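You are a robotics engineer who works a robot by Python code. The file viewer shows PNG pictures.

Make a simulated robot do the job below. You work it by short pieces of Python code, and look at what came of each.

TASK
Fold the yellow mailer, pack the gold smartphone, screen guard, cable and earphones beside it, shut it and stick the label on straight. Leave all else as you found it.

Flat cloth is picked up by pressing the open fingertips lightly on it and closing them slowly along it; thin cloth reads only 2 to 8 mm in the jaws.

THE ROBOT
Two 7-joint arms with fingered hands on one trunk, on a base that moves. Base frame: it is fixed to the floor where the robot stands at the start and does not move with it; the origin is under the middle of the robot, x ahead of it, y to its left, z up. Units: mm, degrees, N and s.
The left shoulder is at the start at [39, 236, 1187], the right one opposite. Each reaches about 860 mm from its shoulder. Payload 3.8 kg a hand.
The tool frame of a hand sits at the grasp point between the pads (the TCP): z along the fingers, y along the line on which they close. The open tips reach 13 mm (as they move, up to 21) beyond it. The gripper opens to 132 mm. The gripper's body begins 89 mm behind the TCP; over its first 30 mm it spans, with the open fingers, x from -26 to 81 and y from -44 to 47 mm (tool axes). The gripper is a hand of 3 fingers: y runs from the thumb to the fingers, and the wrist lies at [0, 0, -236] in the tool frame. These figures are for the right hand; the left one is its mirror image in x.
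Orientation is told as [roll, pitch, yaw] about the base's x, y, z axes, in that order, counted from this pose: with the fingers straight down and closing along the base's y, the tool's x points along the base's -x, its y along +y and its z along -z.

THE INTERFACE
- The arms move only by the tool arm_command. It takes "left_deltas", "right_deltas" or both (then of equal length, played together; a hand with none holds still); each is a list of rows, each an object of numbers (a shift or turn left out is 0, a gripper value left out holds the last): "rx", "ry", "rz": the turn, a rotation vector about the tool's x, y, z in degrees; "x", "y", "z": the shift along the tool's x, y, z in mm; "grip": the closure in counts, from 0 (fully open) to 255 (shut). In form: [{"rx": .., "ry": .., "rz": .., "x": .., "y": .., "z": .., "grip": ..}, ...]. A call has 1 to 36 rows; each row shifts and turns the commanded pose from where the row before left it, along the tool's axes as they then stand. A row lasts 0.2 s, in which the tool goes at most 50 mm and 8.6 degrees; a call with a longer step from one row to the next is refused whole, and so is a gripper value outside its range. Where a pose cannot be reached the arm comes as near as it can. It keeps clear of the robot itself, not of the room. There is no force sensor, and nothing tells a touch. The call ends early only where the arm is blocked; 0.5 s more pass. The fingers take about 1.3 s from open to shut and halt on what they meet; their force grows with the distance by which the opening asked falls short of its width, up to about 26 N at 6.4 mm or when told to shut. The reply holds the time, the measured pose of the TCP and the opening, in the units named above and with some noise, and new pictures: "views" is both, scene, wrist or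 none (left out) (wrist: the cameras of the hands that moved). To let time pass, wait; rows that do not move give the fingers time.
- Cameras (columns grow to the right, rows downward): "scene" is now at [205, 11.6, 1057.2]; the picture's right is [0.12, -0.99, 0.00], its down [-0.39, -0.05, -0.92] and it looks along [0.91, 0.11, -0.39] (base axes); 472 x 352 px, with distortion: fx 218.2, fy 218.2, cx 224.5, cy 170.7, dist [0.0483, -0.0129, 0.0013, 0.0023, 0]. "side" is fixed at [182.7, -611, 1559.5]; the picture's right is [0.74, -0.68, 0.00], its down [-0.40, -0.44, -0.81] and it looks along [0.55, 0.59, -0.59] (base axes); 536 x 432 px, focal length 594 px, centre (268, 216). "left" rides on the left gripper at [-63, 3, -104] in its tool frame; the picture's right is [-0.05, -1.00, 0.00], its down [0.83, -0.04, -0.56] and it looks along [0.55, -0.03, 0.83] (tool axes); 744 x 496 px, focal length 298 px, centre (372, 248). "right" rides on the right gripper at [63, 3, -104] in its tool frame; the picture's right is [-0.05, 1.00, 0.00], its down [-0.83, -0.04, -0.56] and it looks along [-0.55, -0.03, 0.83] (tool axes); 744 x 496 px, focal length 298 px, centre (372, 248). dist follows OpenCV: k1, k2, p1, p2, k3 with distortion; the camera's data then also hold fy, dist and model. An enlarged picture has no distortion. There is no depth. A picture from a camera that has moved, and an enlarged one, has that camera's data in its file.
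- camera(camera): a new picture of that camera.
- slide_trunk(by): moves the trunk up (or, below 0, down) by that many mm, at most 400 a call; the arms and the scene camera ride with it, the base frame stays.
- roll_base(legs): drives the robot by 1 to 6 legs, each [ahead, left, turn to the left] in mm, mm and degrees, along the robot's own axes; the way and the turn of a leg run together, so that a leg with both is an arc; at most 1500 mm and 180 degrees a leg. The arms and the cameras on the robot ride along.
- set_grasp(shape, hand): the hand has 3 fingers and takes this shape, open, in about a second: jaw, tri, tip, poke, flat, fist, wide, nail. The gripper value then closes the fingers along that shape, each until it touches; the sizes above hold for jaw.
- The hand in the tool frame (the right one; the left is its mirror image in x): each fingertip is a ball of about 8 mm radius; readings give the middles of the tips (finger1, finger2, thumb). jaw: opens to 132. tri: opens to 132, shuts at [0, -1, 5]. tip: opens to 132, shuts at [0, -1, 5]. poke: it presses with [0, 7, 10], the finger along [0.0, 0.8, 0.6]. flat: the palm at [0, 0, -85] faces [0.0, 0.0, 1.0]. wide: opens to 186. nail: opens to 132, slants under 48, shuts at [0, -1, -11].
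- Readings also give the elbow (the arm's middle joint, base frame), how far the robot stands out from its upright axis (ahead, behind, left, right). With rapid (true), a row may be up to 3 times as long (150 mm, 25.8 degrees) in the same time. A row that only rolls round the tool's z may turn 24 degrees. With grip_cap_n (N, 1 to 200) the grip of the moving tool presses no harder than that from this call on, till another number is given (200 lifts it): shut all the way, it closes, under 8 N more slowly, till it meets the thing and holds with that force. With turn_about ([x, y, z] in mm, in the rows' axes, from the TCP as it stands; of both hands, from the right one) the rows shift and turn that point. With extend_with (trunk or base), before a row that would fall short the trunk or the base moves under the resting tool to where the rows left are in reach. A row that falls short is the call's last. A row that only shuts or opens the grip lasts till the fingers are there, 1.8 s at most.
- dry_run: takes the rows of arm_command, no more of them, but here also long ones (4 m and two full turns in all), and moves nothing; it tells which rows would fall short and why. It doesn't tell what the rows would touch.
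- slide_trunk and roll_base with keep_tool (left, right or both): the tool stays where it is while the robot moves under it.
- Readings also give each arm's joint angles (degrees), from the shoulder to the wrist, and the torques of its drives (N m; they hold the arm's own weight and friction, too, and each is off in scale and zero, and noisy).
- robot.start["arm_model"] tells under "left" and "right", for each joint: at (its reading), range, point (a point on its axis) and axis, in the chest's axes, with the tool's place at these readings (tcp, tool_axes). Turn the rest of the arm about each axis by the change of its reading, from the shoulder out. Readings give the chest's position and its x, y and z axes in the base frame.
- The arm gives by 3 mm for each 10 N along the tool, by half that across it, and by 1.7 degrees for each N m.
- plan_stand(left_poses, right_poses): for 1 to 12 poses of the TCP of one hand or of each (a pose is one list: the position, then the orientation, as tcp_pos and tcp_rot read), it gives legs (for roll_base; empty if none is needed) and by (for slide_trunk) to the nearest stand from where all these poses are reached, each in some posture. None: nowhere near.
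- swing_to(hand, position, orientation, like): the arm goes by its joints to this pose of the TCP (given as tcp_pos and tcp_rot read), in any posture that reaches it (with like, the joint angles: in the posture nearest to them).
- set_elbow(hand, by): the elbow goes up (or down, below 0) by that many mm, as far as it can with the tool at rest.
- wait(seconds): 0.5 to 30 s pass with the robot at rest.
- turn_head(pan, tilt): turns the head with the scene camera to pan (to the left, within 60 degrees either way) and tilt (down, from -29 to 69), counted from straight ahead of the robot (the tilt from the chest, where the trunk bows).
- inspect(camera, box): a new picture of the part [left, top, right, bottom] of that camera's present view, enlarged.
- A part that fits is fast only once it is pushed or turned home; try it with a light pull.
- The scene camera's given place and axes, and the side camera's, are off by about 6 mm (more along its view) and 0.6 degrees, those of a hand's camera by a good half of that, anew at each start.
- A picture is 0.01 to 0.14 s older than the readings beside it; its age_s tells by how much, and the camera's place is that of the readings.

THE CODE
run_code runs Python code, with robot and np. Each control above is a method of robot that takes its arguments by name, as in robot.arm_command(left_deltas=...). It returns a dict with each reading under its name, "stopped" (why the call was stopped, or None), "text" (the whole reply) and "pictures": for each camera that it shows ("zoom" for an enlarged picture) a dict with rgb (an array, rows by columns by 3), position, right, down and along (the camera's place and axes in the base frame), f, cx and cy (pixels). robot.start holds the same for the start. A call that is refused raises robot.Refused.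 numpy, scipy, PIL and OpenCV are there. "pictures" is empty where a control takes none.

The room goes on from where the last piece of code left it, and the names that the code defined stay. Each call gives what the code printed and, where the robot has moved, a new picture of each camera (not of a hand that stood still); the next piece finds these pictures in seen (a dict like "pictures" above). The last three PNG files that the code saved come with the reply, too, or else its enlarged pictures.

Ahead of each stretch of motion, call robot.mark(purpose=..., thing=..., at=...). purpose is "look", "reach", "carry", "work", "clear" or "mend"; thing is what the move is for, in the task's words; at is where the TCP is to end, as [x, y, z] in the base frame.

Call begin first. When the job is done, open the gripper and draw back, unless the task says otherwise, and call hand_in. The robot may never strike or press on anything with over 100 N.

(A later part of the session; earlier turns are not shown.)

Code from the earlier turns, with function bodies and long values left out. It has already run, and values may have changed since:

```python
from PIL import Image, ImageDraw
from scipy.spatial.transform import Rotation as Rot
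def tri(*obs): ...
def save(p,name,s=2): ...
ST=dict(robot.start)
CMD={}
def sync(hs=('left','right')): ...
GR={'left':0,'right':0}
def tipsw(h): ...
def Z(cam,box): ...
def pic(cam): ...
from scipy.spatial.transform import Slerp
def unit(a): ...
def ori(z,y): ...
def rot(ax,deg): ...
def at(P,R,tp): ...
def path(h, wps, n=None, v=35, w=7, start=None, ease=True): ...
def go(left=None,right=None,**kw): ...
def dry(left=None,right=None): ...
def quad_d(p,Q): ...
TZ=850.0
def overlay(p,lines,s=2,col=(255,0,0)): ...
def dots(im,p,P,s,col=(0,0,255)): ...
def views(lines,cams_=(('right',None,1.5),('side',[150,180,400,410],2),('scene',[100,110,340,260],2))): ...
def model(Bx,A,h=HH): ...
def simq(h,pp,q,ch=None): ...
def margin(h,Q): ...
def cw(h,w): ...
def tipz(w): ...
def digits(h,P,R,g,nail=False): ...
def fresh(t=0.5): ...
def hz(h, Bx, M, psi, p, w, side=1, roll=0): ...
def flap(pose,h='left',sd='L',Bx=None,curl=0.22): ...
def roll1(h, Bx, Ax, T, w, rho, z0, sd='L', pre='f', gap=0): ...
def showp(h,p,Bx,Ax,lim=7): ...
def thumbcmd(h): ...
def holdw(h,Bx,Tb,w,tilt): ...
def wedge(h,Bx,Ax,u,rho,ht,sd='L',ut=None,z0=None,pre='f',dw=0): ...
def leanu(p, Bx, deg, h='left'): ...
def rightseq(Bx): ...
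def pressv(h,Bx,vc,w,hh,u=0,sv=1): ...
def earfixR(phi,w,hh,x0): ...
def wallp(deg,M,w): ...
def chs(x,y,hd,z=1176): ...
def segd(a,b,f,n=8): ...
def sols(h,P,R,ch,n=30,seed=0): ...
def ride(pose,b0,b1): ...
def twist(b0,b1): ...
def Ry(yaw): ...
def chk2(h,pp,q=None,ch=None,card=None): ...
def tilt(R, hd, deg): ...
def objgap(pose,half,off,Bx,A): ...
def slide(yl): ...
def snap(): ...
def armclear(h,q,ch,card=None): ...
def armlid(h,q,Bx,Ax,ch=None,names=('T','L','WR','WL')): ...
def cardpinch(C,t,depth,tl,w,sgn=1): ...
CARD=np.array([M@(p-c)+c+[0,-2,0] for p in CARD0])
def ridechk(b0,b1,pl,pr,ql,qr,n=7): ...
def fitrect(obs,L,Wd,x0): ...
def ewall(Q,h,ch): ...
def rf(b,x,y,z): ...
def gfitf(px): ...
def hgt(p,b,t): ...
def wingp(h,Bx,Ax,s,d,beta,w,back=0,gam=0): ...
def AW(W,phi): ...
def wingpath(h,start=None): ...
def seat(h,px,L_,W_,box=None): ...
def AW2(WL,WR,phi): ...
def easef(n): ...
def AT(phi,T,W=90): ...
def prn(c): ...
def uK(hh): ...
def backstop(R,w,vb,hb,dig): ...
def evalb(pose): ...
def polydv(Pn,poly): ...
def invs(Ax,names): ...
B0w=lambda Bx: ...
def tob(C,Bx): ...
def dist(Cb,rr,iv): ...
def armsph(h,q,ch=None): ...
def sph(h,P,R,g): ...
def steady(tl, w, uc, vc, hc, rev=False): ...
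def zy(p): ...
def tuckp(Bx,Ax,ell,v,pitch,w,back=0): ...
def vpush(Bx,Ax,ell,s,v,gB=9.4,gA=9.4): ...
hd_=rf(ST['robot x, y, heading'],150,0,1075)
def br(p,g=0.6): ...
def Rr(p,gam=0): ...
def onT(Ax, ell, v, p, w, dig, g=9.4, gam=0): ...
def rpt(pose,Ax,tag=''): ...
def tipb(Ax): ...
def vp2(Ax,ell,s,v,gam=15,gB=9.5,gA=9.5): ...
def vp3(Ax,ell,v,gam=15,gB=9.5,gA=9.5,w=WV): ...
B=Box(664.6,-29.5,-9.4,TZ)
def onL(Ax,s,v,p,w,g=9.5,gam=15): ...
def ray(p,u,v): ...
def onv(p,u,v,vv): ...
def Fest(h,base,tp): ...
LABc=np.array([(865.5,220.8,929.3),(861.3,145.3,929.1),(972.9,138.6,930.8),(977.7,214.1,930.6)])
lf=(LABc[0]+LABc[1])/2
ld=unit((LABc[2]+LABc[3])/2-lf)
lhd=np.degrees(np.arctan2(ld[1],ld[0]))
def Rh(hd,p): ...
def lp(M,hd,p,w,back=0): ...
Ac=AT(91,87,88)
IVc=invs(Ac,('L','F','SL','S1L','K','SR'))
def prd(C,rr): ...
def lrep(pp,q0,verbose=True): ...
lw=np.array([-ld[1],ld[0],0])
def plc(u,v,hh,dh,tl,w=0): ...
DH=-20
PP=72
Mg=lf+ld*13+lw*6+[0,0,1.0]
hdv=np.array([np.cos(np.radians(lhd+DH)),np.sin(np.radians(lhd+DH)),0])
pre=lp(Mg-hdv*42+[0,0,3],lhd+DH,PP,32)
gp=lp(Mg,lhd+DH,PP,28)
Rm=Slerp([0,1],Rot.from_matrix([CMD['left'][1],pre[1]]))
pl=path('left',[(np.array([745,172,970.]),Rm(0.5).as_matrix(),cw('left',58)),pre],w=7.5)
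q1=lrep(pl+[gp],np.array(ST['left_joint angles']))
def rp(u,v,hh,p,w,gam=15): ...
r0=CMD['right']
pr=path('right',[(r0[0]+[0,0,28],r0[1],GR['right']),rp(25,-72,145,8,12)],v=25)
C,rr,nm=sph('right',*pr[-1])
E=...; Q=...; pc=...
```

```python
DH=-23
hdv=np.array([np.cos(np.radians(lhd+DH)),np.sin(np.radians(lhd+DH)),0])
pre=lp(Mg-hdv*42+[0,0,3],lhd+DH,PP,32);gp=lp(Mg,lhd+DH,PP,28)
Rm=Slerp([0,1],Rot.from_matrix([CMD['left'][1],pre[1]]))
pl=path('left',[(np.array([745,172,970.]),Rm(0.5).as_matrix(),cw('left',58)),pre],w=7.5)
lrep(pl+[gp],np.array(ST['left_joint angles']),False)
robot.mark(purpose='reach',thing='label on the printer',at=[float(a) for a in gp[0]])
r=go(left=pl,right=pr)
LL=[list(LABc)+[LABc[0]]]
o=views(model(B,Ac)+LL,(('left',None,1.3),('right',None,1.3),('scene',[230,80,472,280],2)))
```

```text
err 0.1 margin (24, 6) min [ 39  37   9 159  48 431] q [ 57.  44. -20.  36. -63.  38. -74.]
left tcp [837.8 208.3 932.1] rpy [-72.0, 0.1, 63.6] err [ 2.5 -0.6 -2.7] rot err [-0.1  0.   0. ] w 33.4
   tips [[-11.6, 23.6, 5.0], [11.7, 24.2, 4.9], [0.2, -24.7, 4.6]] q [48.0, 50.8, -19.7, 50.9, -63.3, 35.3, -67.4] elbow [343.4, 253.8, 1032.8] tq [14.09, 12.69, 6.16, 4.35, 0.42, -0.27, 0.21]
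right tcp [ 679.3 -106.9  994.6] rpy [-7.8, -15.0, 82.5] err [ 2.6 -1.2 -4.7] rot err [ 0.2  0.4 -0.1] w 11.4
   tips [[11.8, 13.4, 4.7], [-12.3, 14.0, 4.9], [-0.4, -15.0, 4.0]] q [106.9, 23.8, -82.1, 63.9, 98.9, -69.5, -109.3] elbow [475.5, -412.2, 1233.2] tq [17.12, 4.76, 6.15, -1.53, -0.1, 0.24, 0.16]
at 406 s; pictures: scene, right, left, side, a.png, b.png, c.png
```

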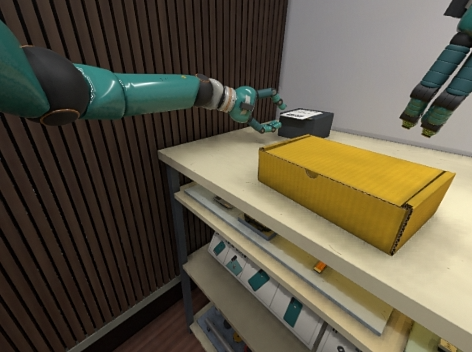

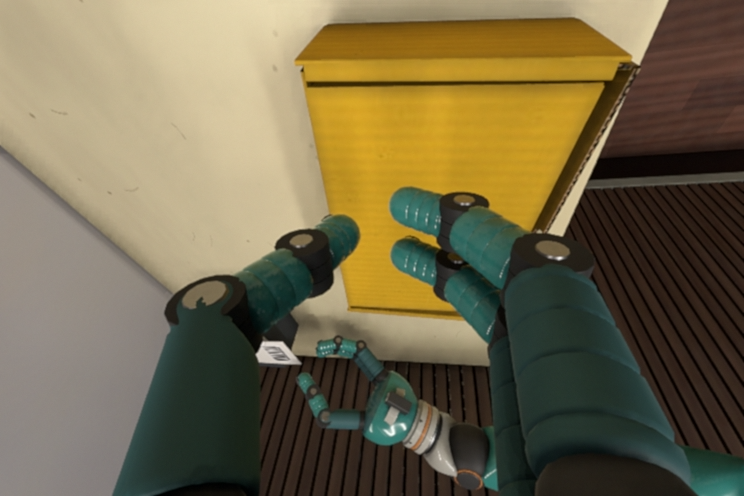

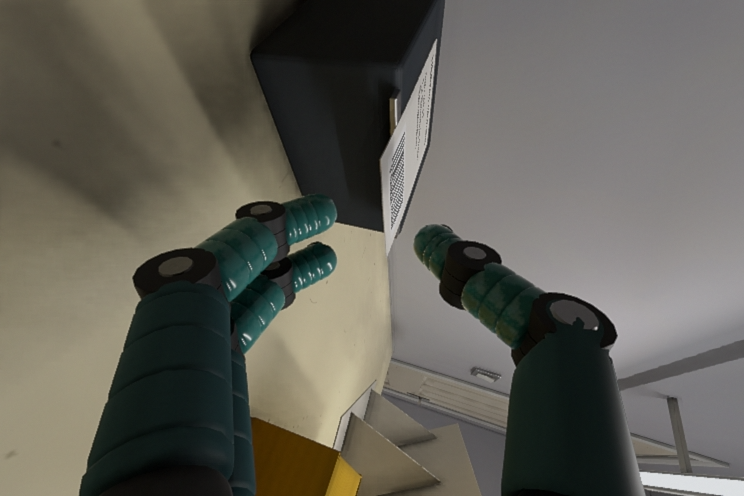

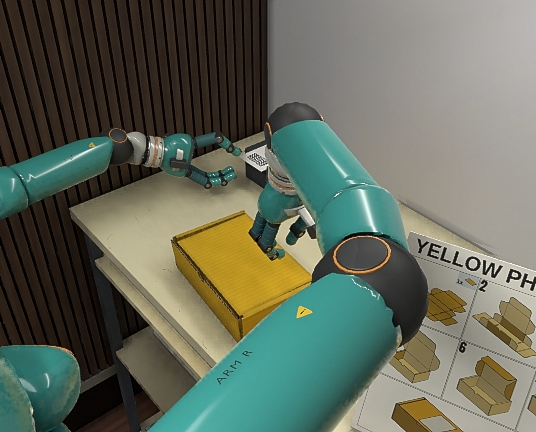

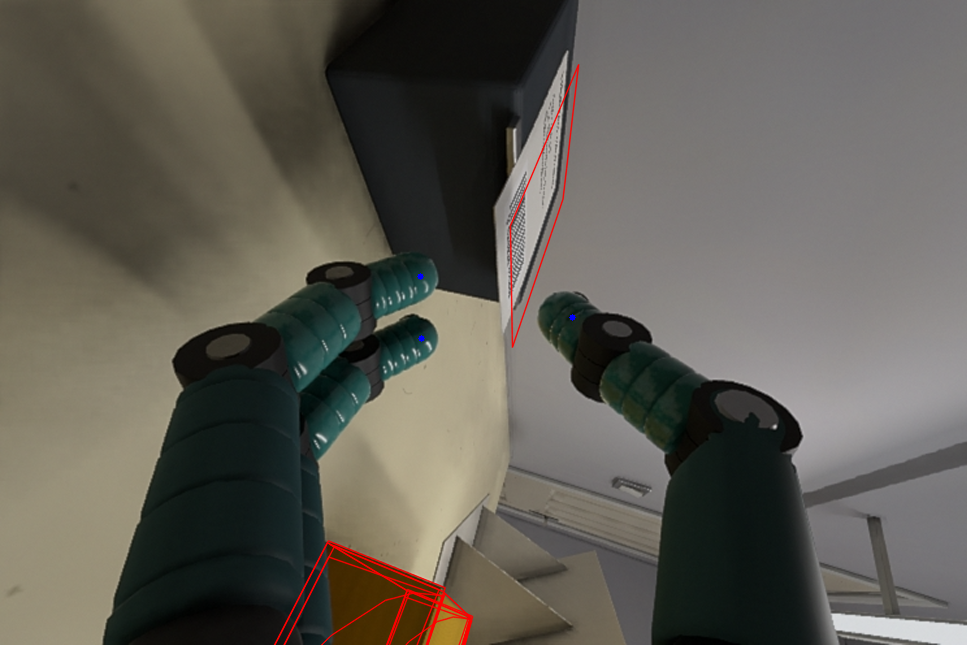

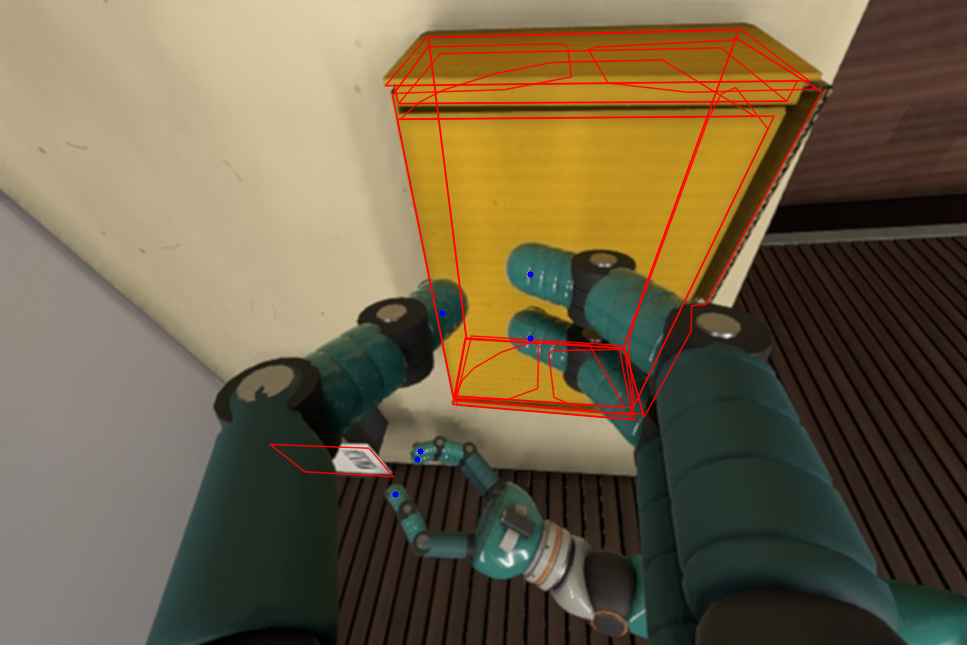

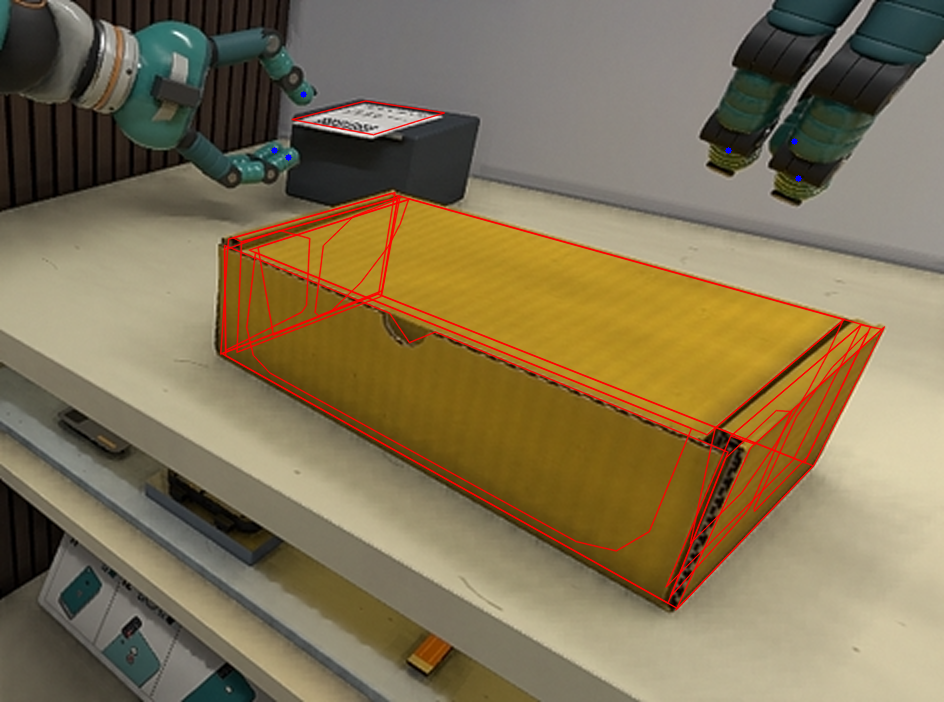

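```python
zl=Z('left',[300,20,520,270]);zr=Z('right',[240,320,350,400]);zs=Z('side',[220,130,280,180]);zc=Z('scene',[270,95,340,145])
save(zl,'a.png',1.3);save(zr,'b.png',1.3);save(zc,'c.png',2)
```

```text
at 406 s; pictures: a.png, b.png, c.png
```

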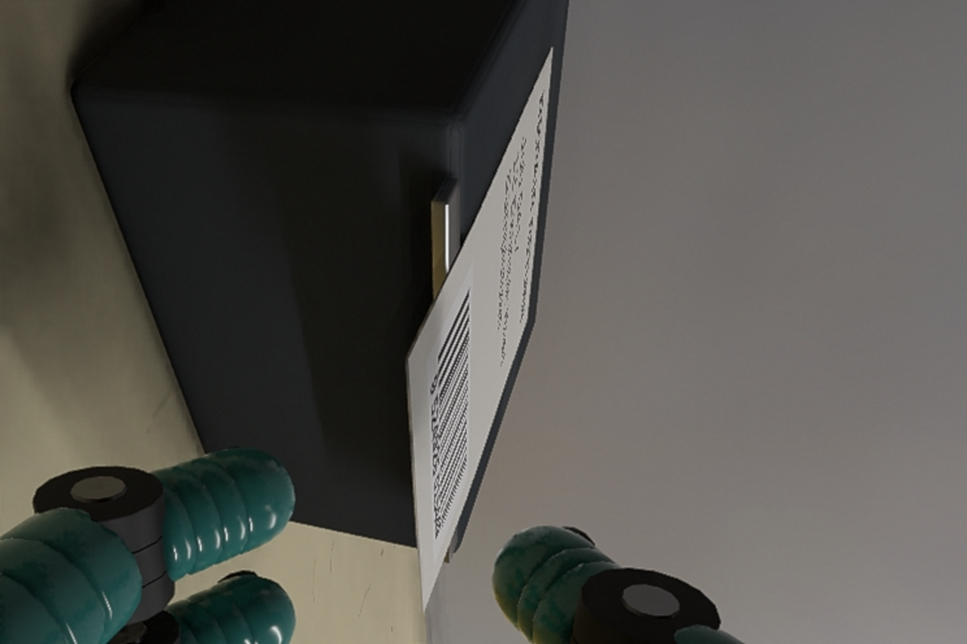

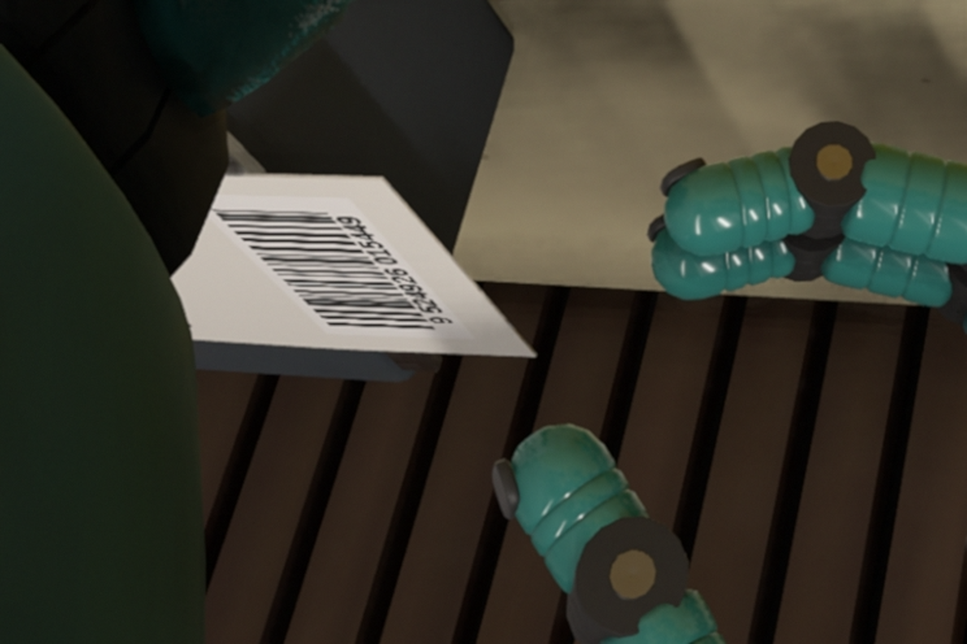

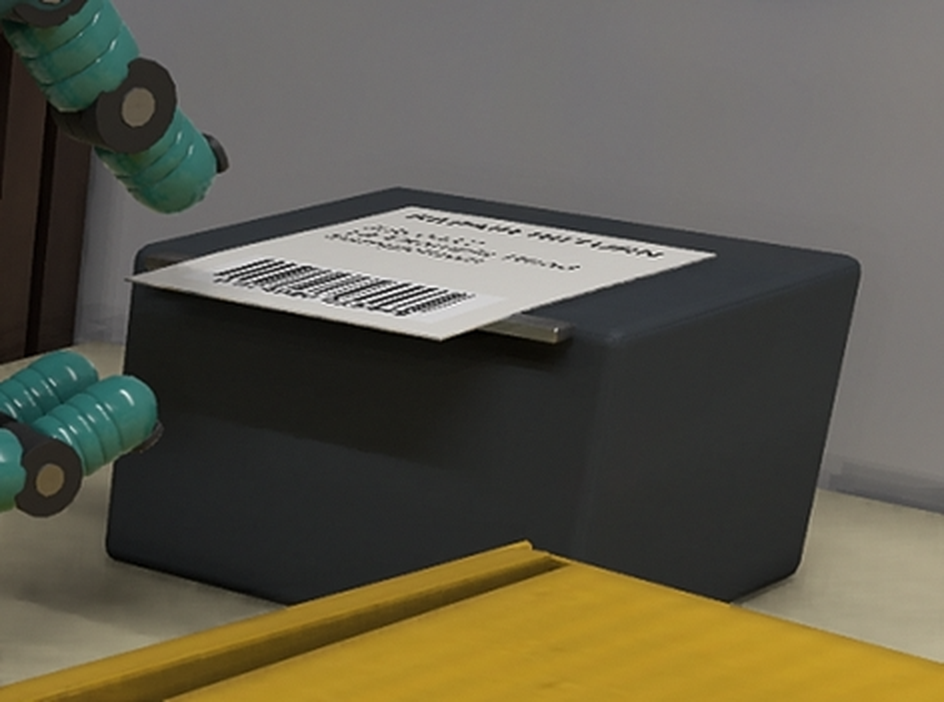

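```python
def ray(p,u,v):
    d=np.array(p['along'])+np.array(p['right'])*(u-p['cx'])/p['f']+np.array(p['down'])*(v-p['cy'])/p['f'];return np.array(p['position'],float),unit(d)
s=1.3
print('FL',tri((zl,409/s,358/s),(zr,536/s,356/s)),tri((zl,409/s,358/s),(zr,536/s,356/s),(zc,62,139.5)))
print('FR',tri((zl,425/s,610/s),(zr,383/s,177/s)),tri((zl,425/s,610/s),(zr,383/s,177/s),(zc,221,169)))
print('BL',tri((zl,553/s,46/s),(zc,203.5,103)));print('BR',tri((zl,530/s,320/s),(zc,358,127.5)))
print('bar',tri((zl,444/s,203/s),(zc,133/2,268/2)),tri((zl,448/s,562/s),(zc,557/2,330/2)))
T=tipsw('left');print(np.round(T,1))
Image.fromarray(dots(overlay(zr,LL,1.3),zr,T,1.3)).save('b.png');Image.fromarray(dots(overlay(zc,LL,2),zc,T,2)).save('c.png');Image.fromarray(dots(overlay(zs,LL,1.5),zs,T,1.5)).save('a.png')
```

```text
FL (array([869.78845304, 224.09645003, 923.78442398]), [0.5, 0.5]) (array([869.56914604, 224.66275525, 924.39092271]), [1.0, 0.7, 1.2])
FR (array([866.08356892, 148.12287975, 923.6623573 ]), [0.3, 0.3]) (array([866.07183687, 148.45739262, 924.23761124]), [0.8, 0.5, 1.1])
BL (array([981.60226294, 218.69228027, 925.66713854]), [1.2, 1.2])
BR (array([978.71633072, 142.19280824, 925.74453949]), [0.6, 0.6])
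bar (array([891.37494892, 236.5418916 , 923.20218384]), [0.2, 0.2]) (array([888.65979362, 135.592112  , 924.05664757]), [1.3, 1.3])
[[840.7 219.8 908.1]
 [830.1 199.  907.6]
 [848.5 202.8 954.2]]
at 406 s; pictures: b.png, c.png, a.png
```

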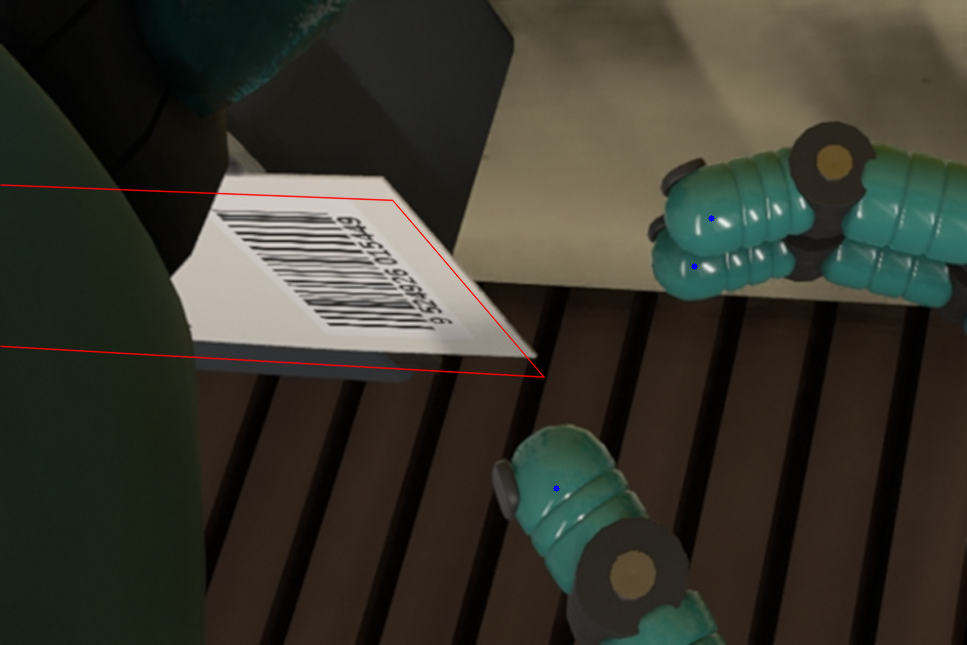

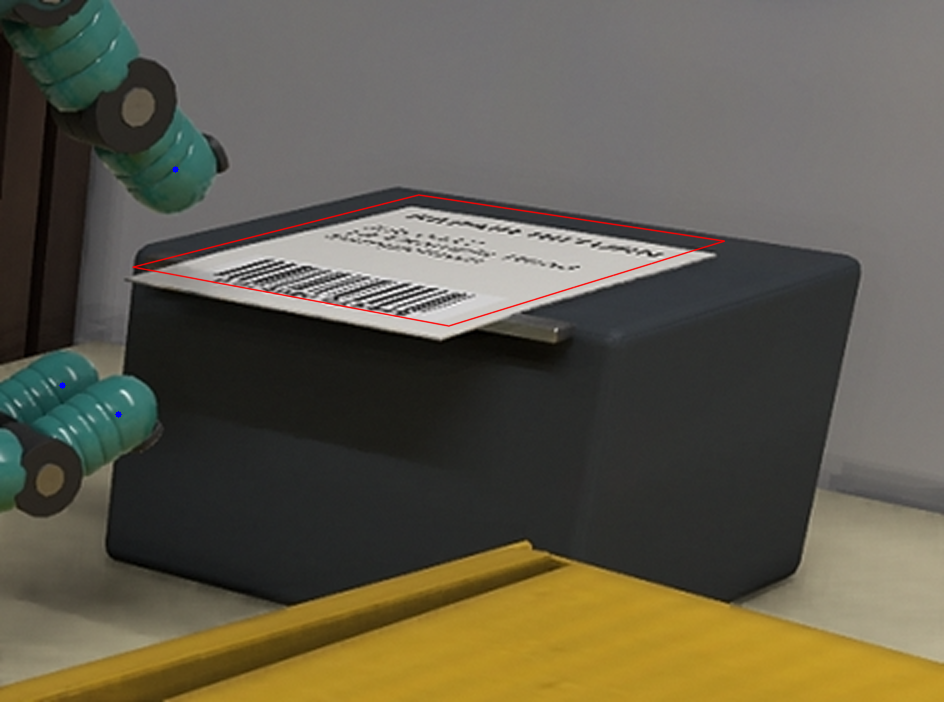

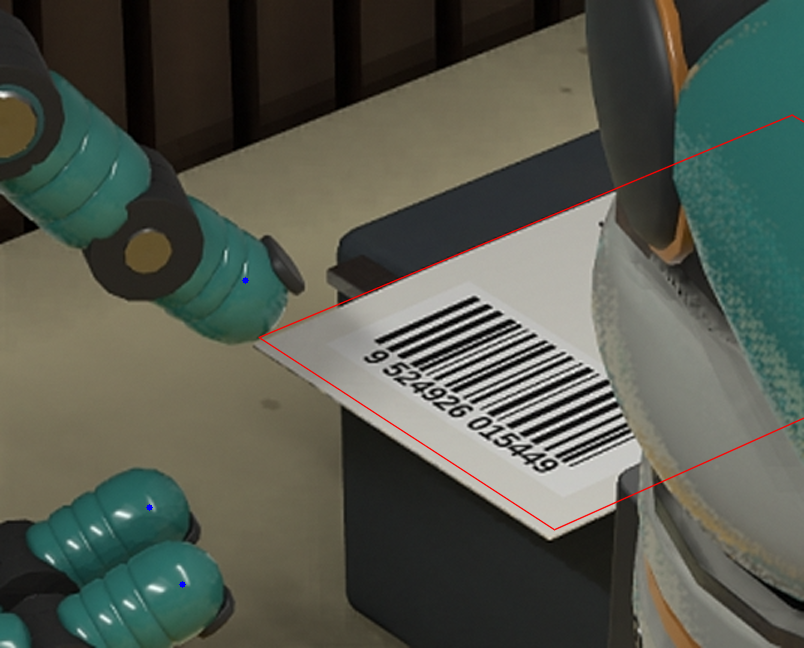

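```python
sync()
LABc=np.array([(869.8,224.3,924.0),(866.1,148.2,923.9),(978.7,142.2,925.7),(981.6,218.7,925.7)]);LL=[list(LABc)+[LABc[0]]]
lf=(LABc[0]+LABc[1])/2;ld=unit((LABc[2]+LABc[3])/2-lf);lhd=np.degrees(np.arctan2(ld[1],ld[0]));lw=np.array([-ld[1],ld[0],0])
Mg=lf+ld*11.3+lw*4+[0,0,0.5]
gp=lp(Mg,lhd+DH,PP,0)
print([np.round([(d[3]-lf)@ld,(d[3]-lf)@lw,d[3][2]],1) for d in digits('left',*gp)])
mid=lp(Mg-hdv*18+[0,0,1],lhd+DH,PP,28)
pl=path('left',[mid,(gp[0],gp[1],cw('left',22))],n=4)
robot.mark(purpose='reach',thing='label on the printer',at=[float(a) for a in gp[0]])
r=go(left=pl)
print([np.round([(t-lf)@ld,(t-lf)@lw,t[2]],1) for t in tipsw('left')])
zl=Z('left',[280,20,500,300]);zr=Z('right',[240,320,350,400]);zc=Z('scene',[270,95,340,145])
save(zl,'a.png',1.3);save(zr,'b.png',1.3);save(zc,'c.png',2)
```

```text
[array([ 13.5,  16.1, 916.5]), array([  4.1,  -6. , 916.5]), array([ 13.9,   3. , 932.7])]
left tcp [875.7 189.6 924.8] rpy [-72.1, 0.1, 64.0] err [ 0.1 -1.9 -1.2] rot err [-0.1 -0.  -0. ] w 23.1
   tips [[-12.2, 17.6, 5.7], [11.8, 19.2, 4.9], [-0.6, -19.6, 3.0]] q [57.6, 43.7, -19.4, 34.7, -62.9, 38.2, -75.7] elbow [389.6, 210.9, 1046.8] tq [16.12, 10.81, 5.09, 4.55, 0.56, -0.1, 0.15]
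[array([ 12.1,  14.9, 906.3]), array([  1.5,  -6.7, 905. ]), array([1.630e+01, 9.000e-01, 9.425e+02])]
at 407 s; pictures: scene, left, side, a.png, b.png, c.png
```

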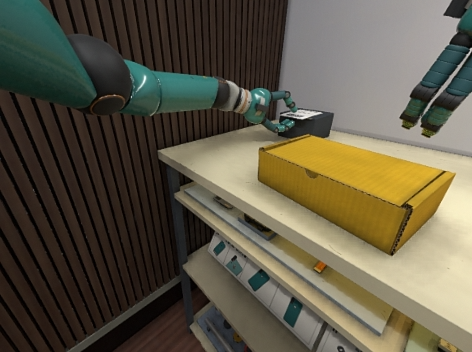

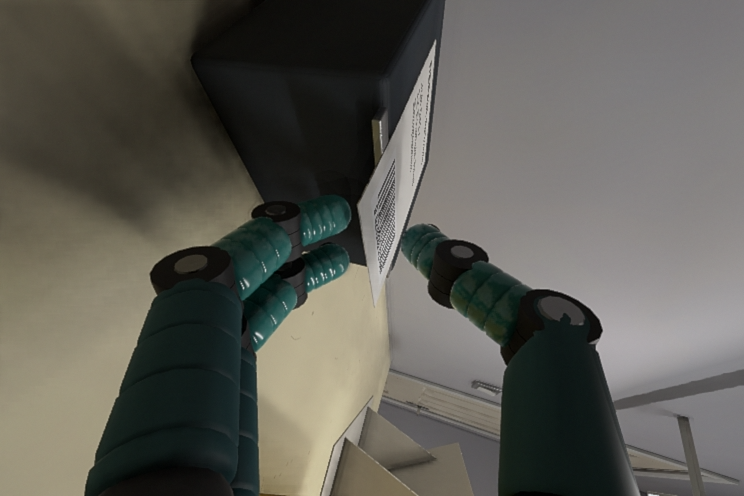

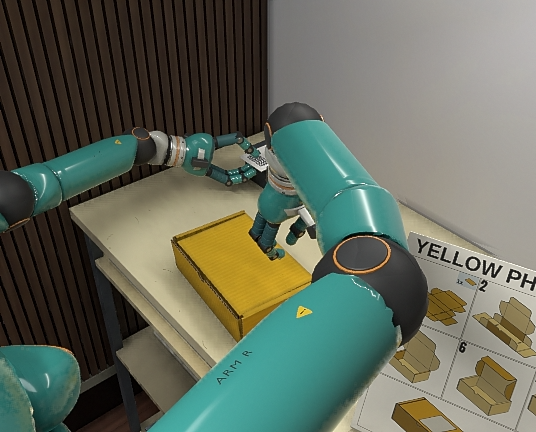

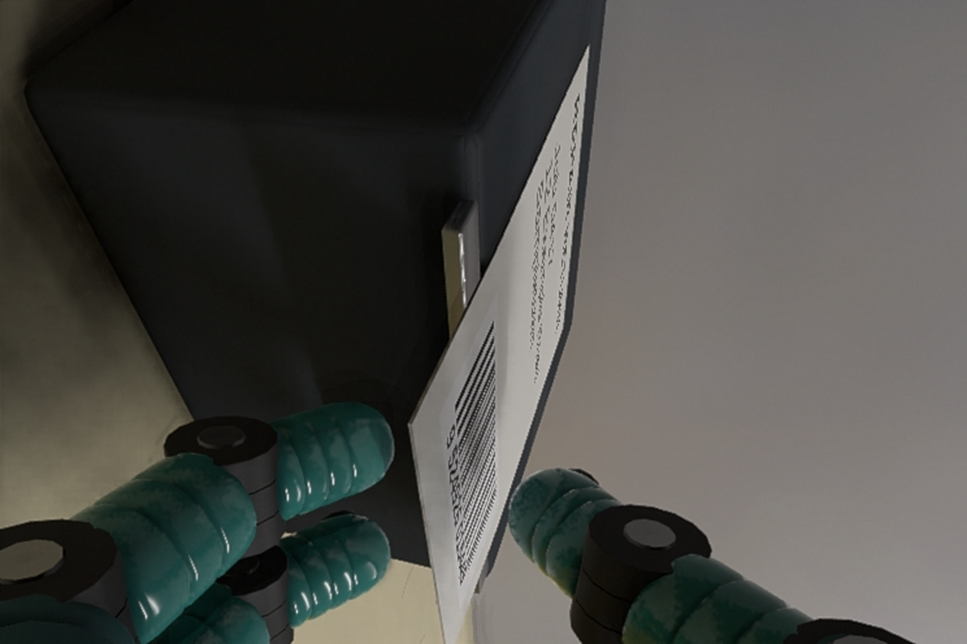

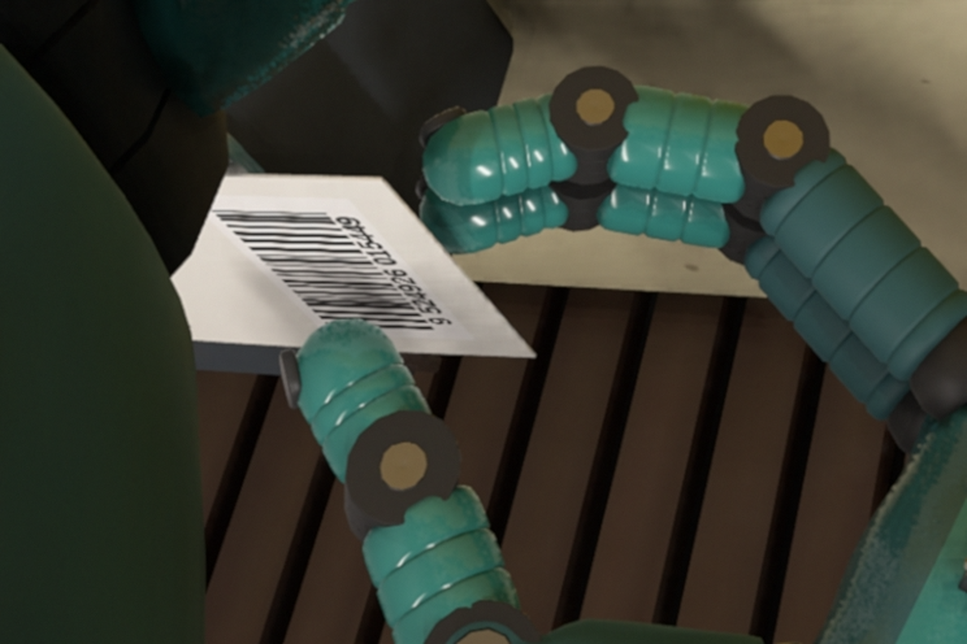

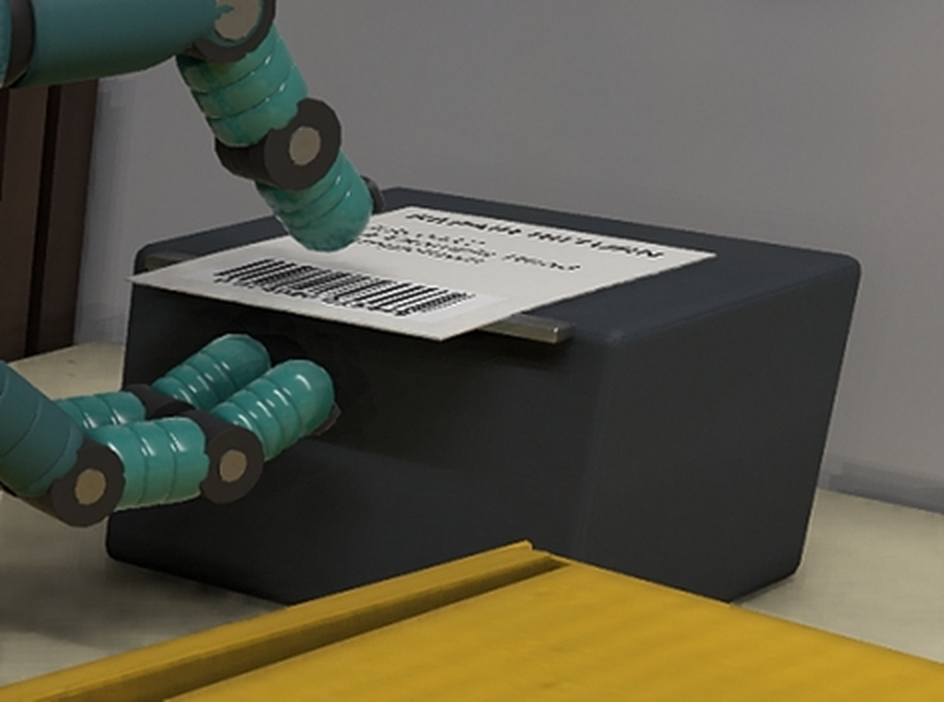

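```python
Pc=CMD['left'][0]+np.array([0.5,0.5,1.0]);Rc_=CMD['left'][1]
r=go(left=[(Pc,Rc_,cw('left',12)),(Pc,Rc_,cw('left',4)),(Pc,Rc_,255),(Pc,Rc_,255)])
print([np.round([(t-lf)@ld,(t-lf)@lw,t[2]],1) for t in tipsw('left')])
zl=Z('left',[280,20,500,320]);zr=Z('right',[240,320,350,400]);zc=Z('scene',[270,95,340,145])
save(zl,'a.png',1.3);save(zr,'b.png',1.3);save(zc,'c.png',2)
```

```text
left tcp [876.1 190.7 927.9] rpy [-72.1, 0.1, 64.0] err [ 0.  -1.3  0.9] rot err [-0.1 -0.  -0. ] w 3.4
   tips [[-12.3, 4.8, 3.5], [12.5, 6.7, 3.8], [0.2, -6.4, 1.9]] q [57.9, 43.7, -19.4, 34.4, -62.9, 38.3, -75.8] elbow [391.2, 211.0, 1048.8] tq [15.29, 10.26, 4.55, 4.02, 0.35, 0.07, 0.16]
[array([ 14.4,  15.4, 922.2]), array([  4.4,  -7.3, 920.4]), array([ 11.5,   3.2, 933.4])]
at 409 s; pictures: scene, left, side, a.png, b.png, c.png
```

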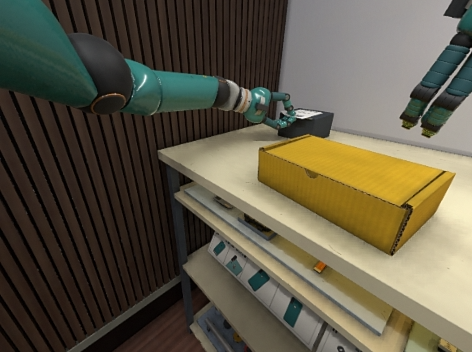

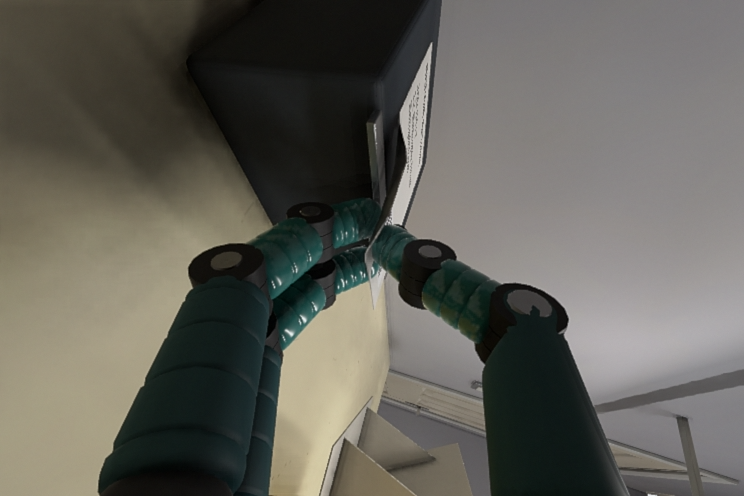

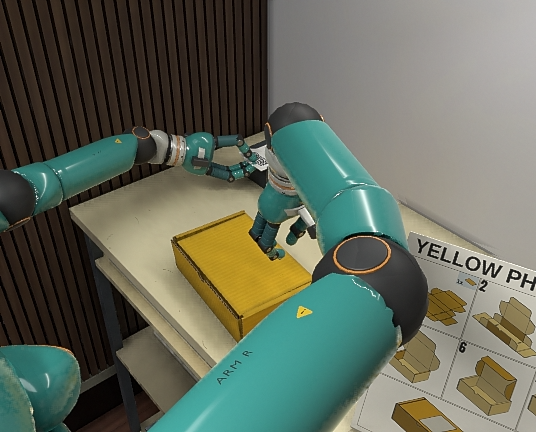

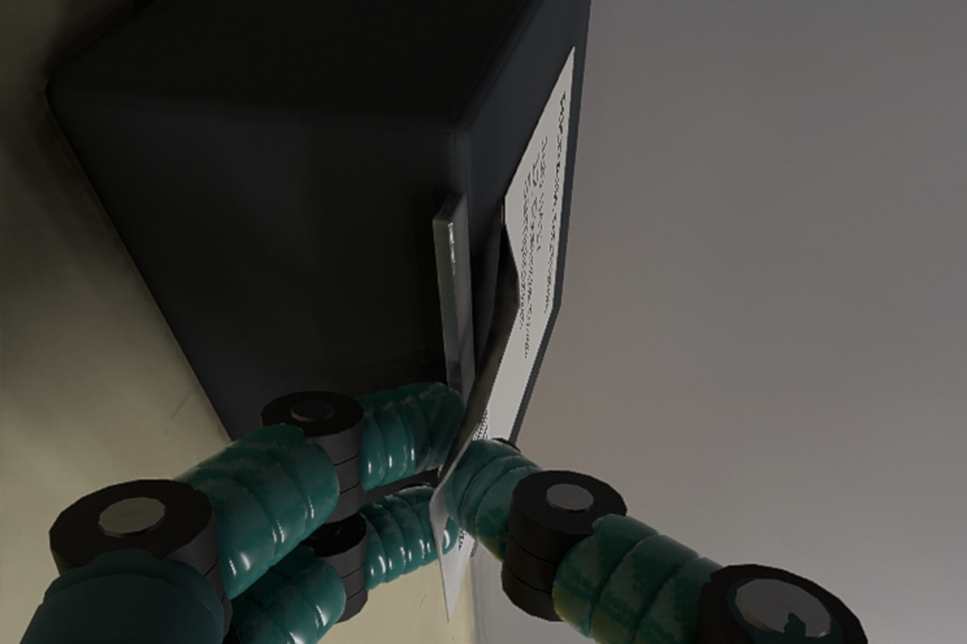

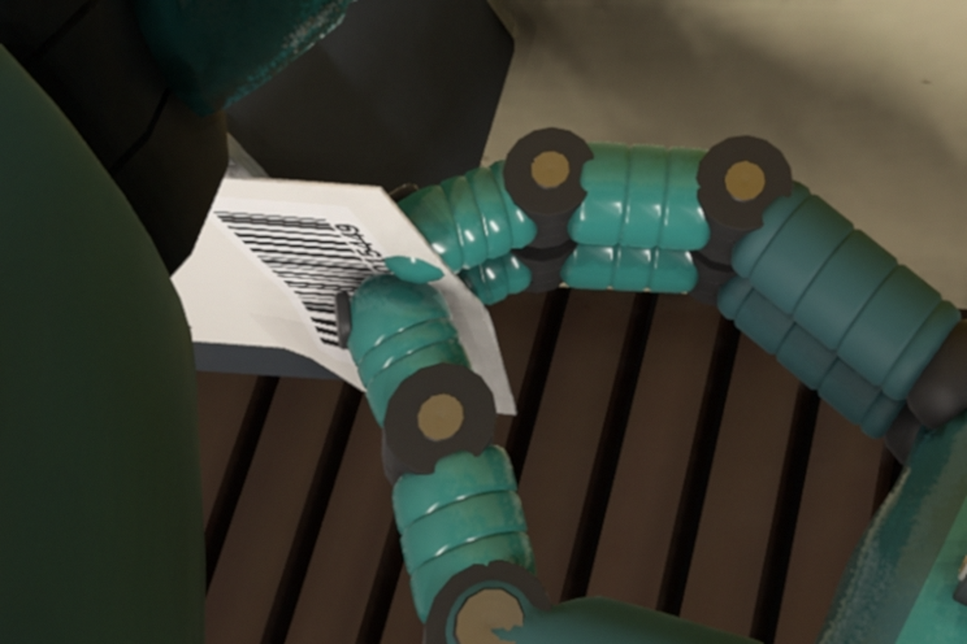

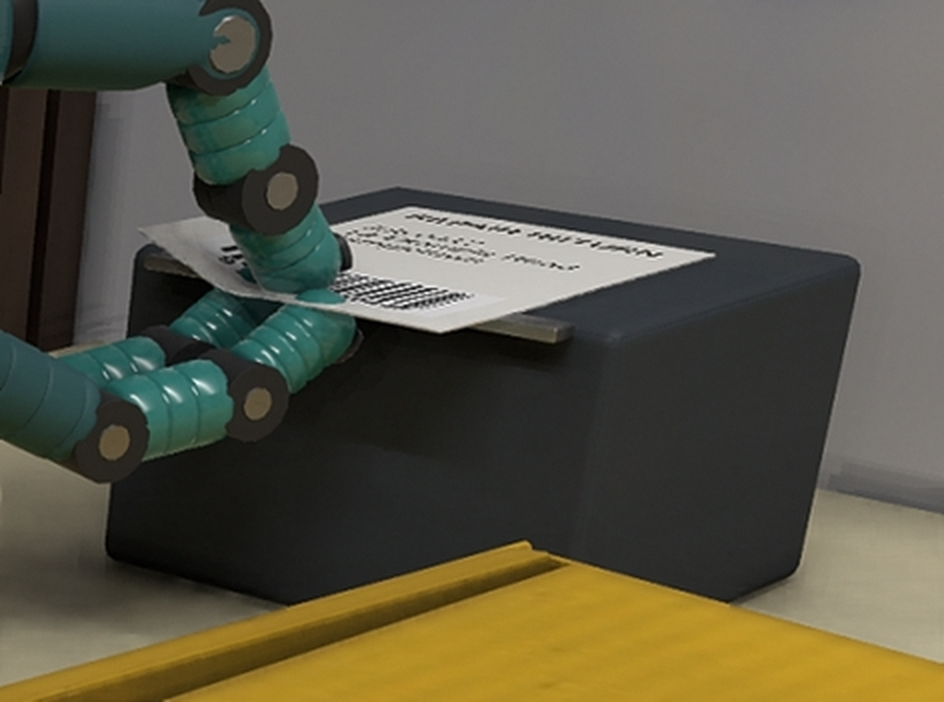

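```python
P0,R0=CMD['left']
pl=path('left',[(P0+[2,0,14],R0,255),(P0+[-8,0,34],R0,255),(P0+[-28,-3,55],R0,255)],v=12)
robot.mark(purpose='carry',thing='label',at=[float(a) for a in pl[-1][0]])
r=go(left=pl)
zl=pic('left');zr=Z('right',[220,310,370,430]);zc=Z('scene',[255,65,355,145])
save(zl,'a.png',1.3);save(zr,'b.png',1.3);save(zc,'c.png',2)
```

```text
left tcp [847.4 187.8 982. ] rpy [-72.0, 0.1, 64.1] err [-0.7 -1.2 -0. ] rot err [-0.1  0.   0.1] w 0.8
   tips [[-12.1, 7.5, 4.9], [12.7, 2.9, 4.3], [0.2, -3.3, 0.8]] q [51.3, 55.7, -25.9, 58.6, -68.0, 31.2, -53.5] elbow [342.9, 267.6, 1059.2] tq [14.32, 11.63, 7.23, 3.25, 0.41, -0.35, 0.12]
at 410 s; pictures: scene, left, side, a.png, b.png, c.png
```

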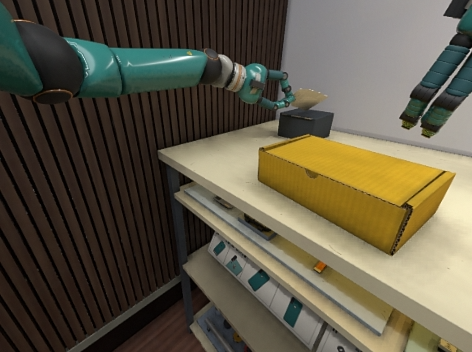

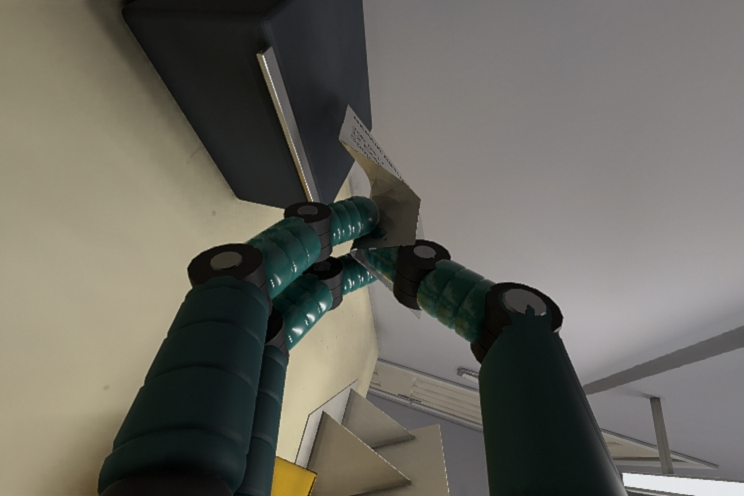

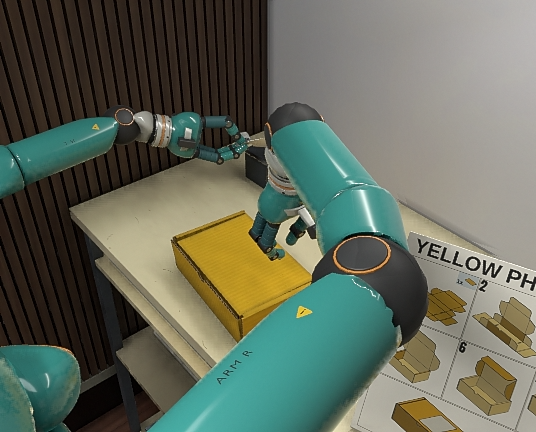

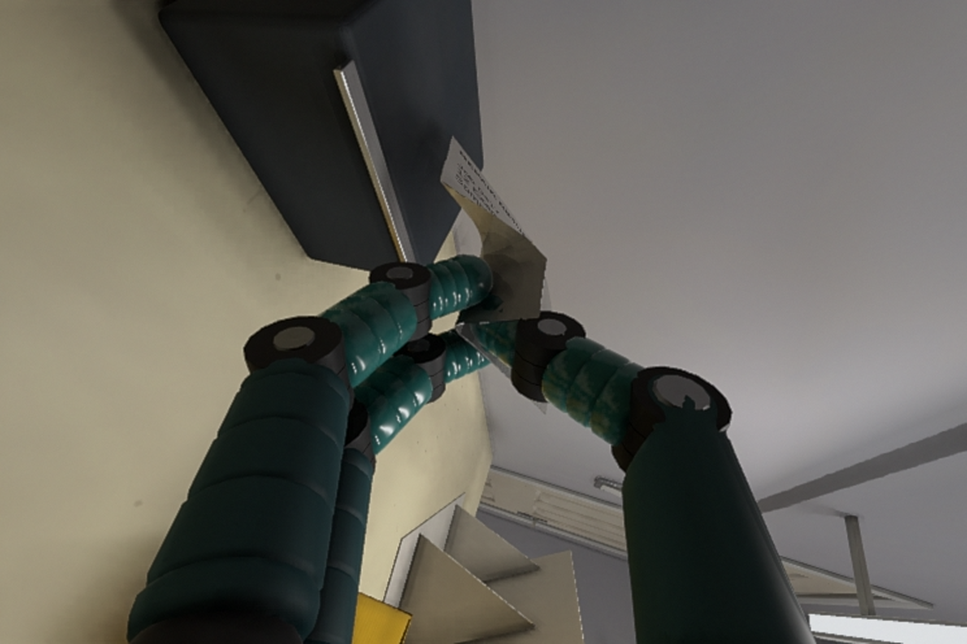

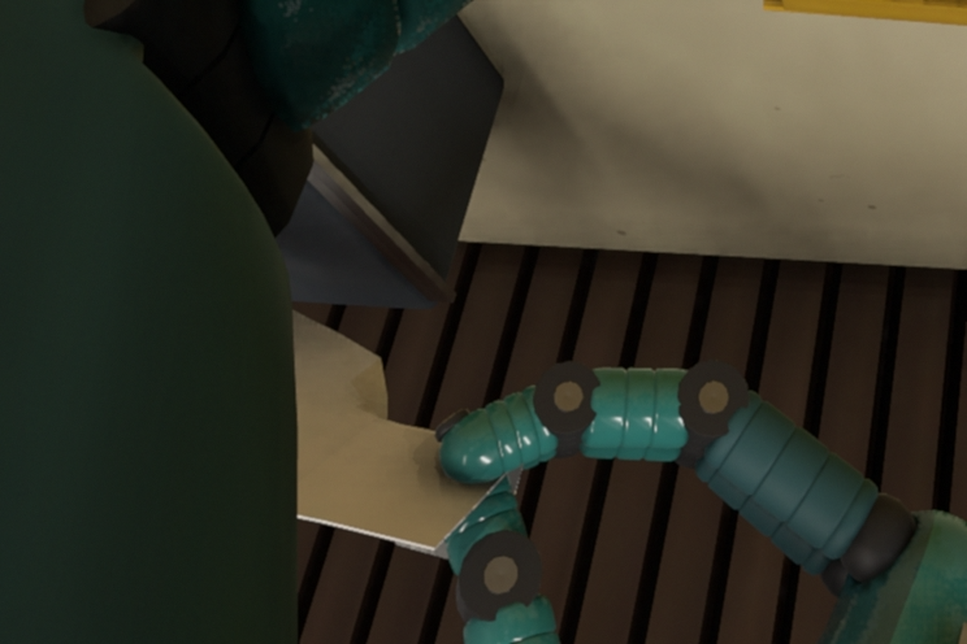

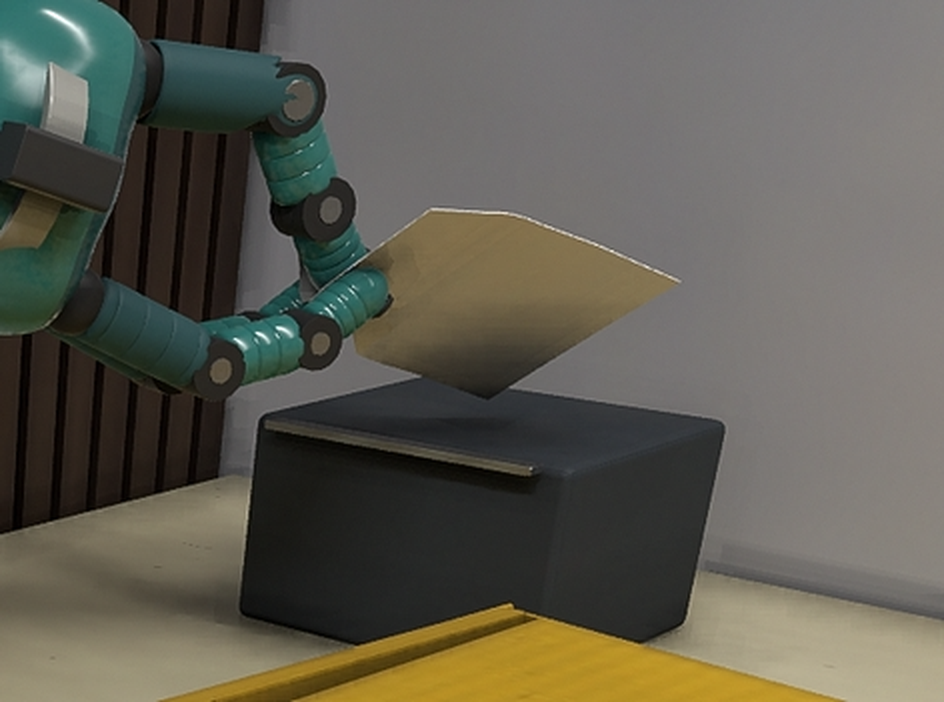

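```python
zl=Z('left',[300,90,480,330]);zs=Z('side',[215,115,295,180]);zc=Z('scene',[280,78,340,122])
save(br(zl,0.7),'a.png',1.5);save(zs,'b.png',1.5);save(zc,'c.png',2)
```

```text
at 410 s; pictures: a.png, b.png, c.png
```

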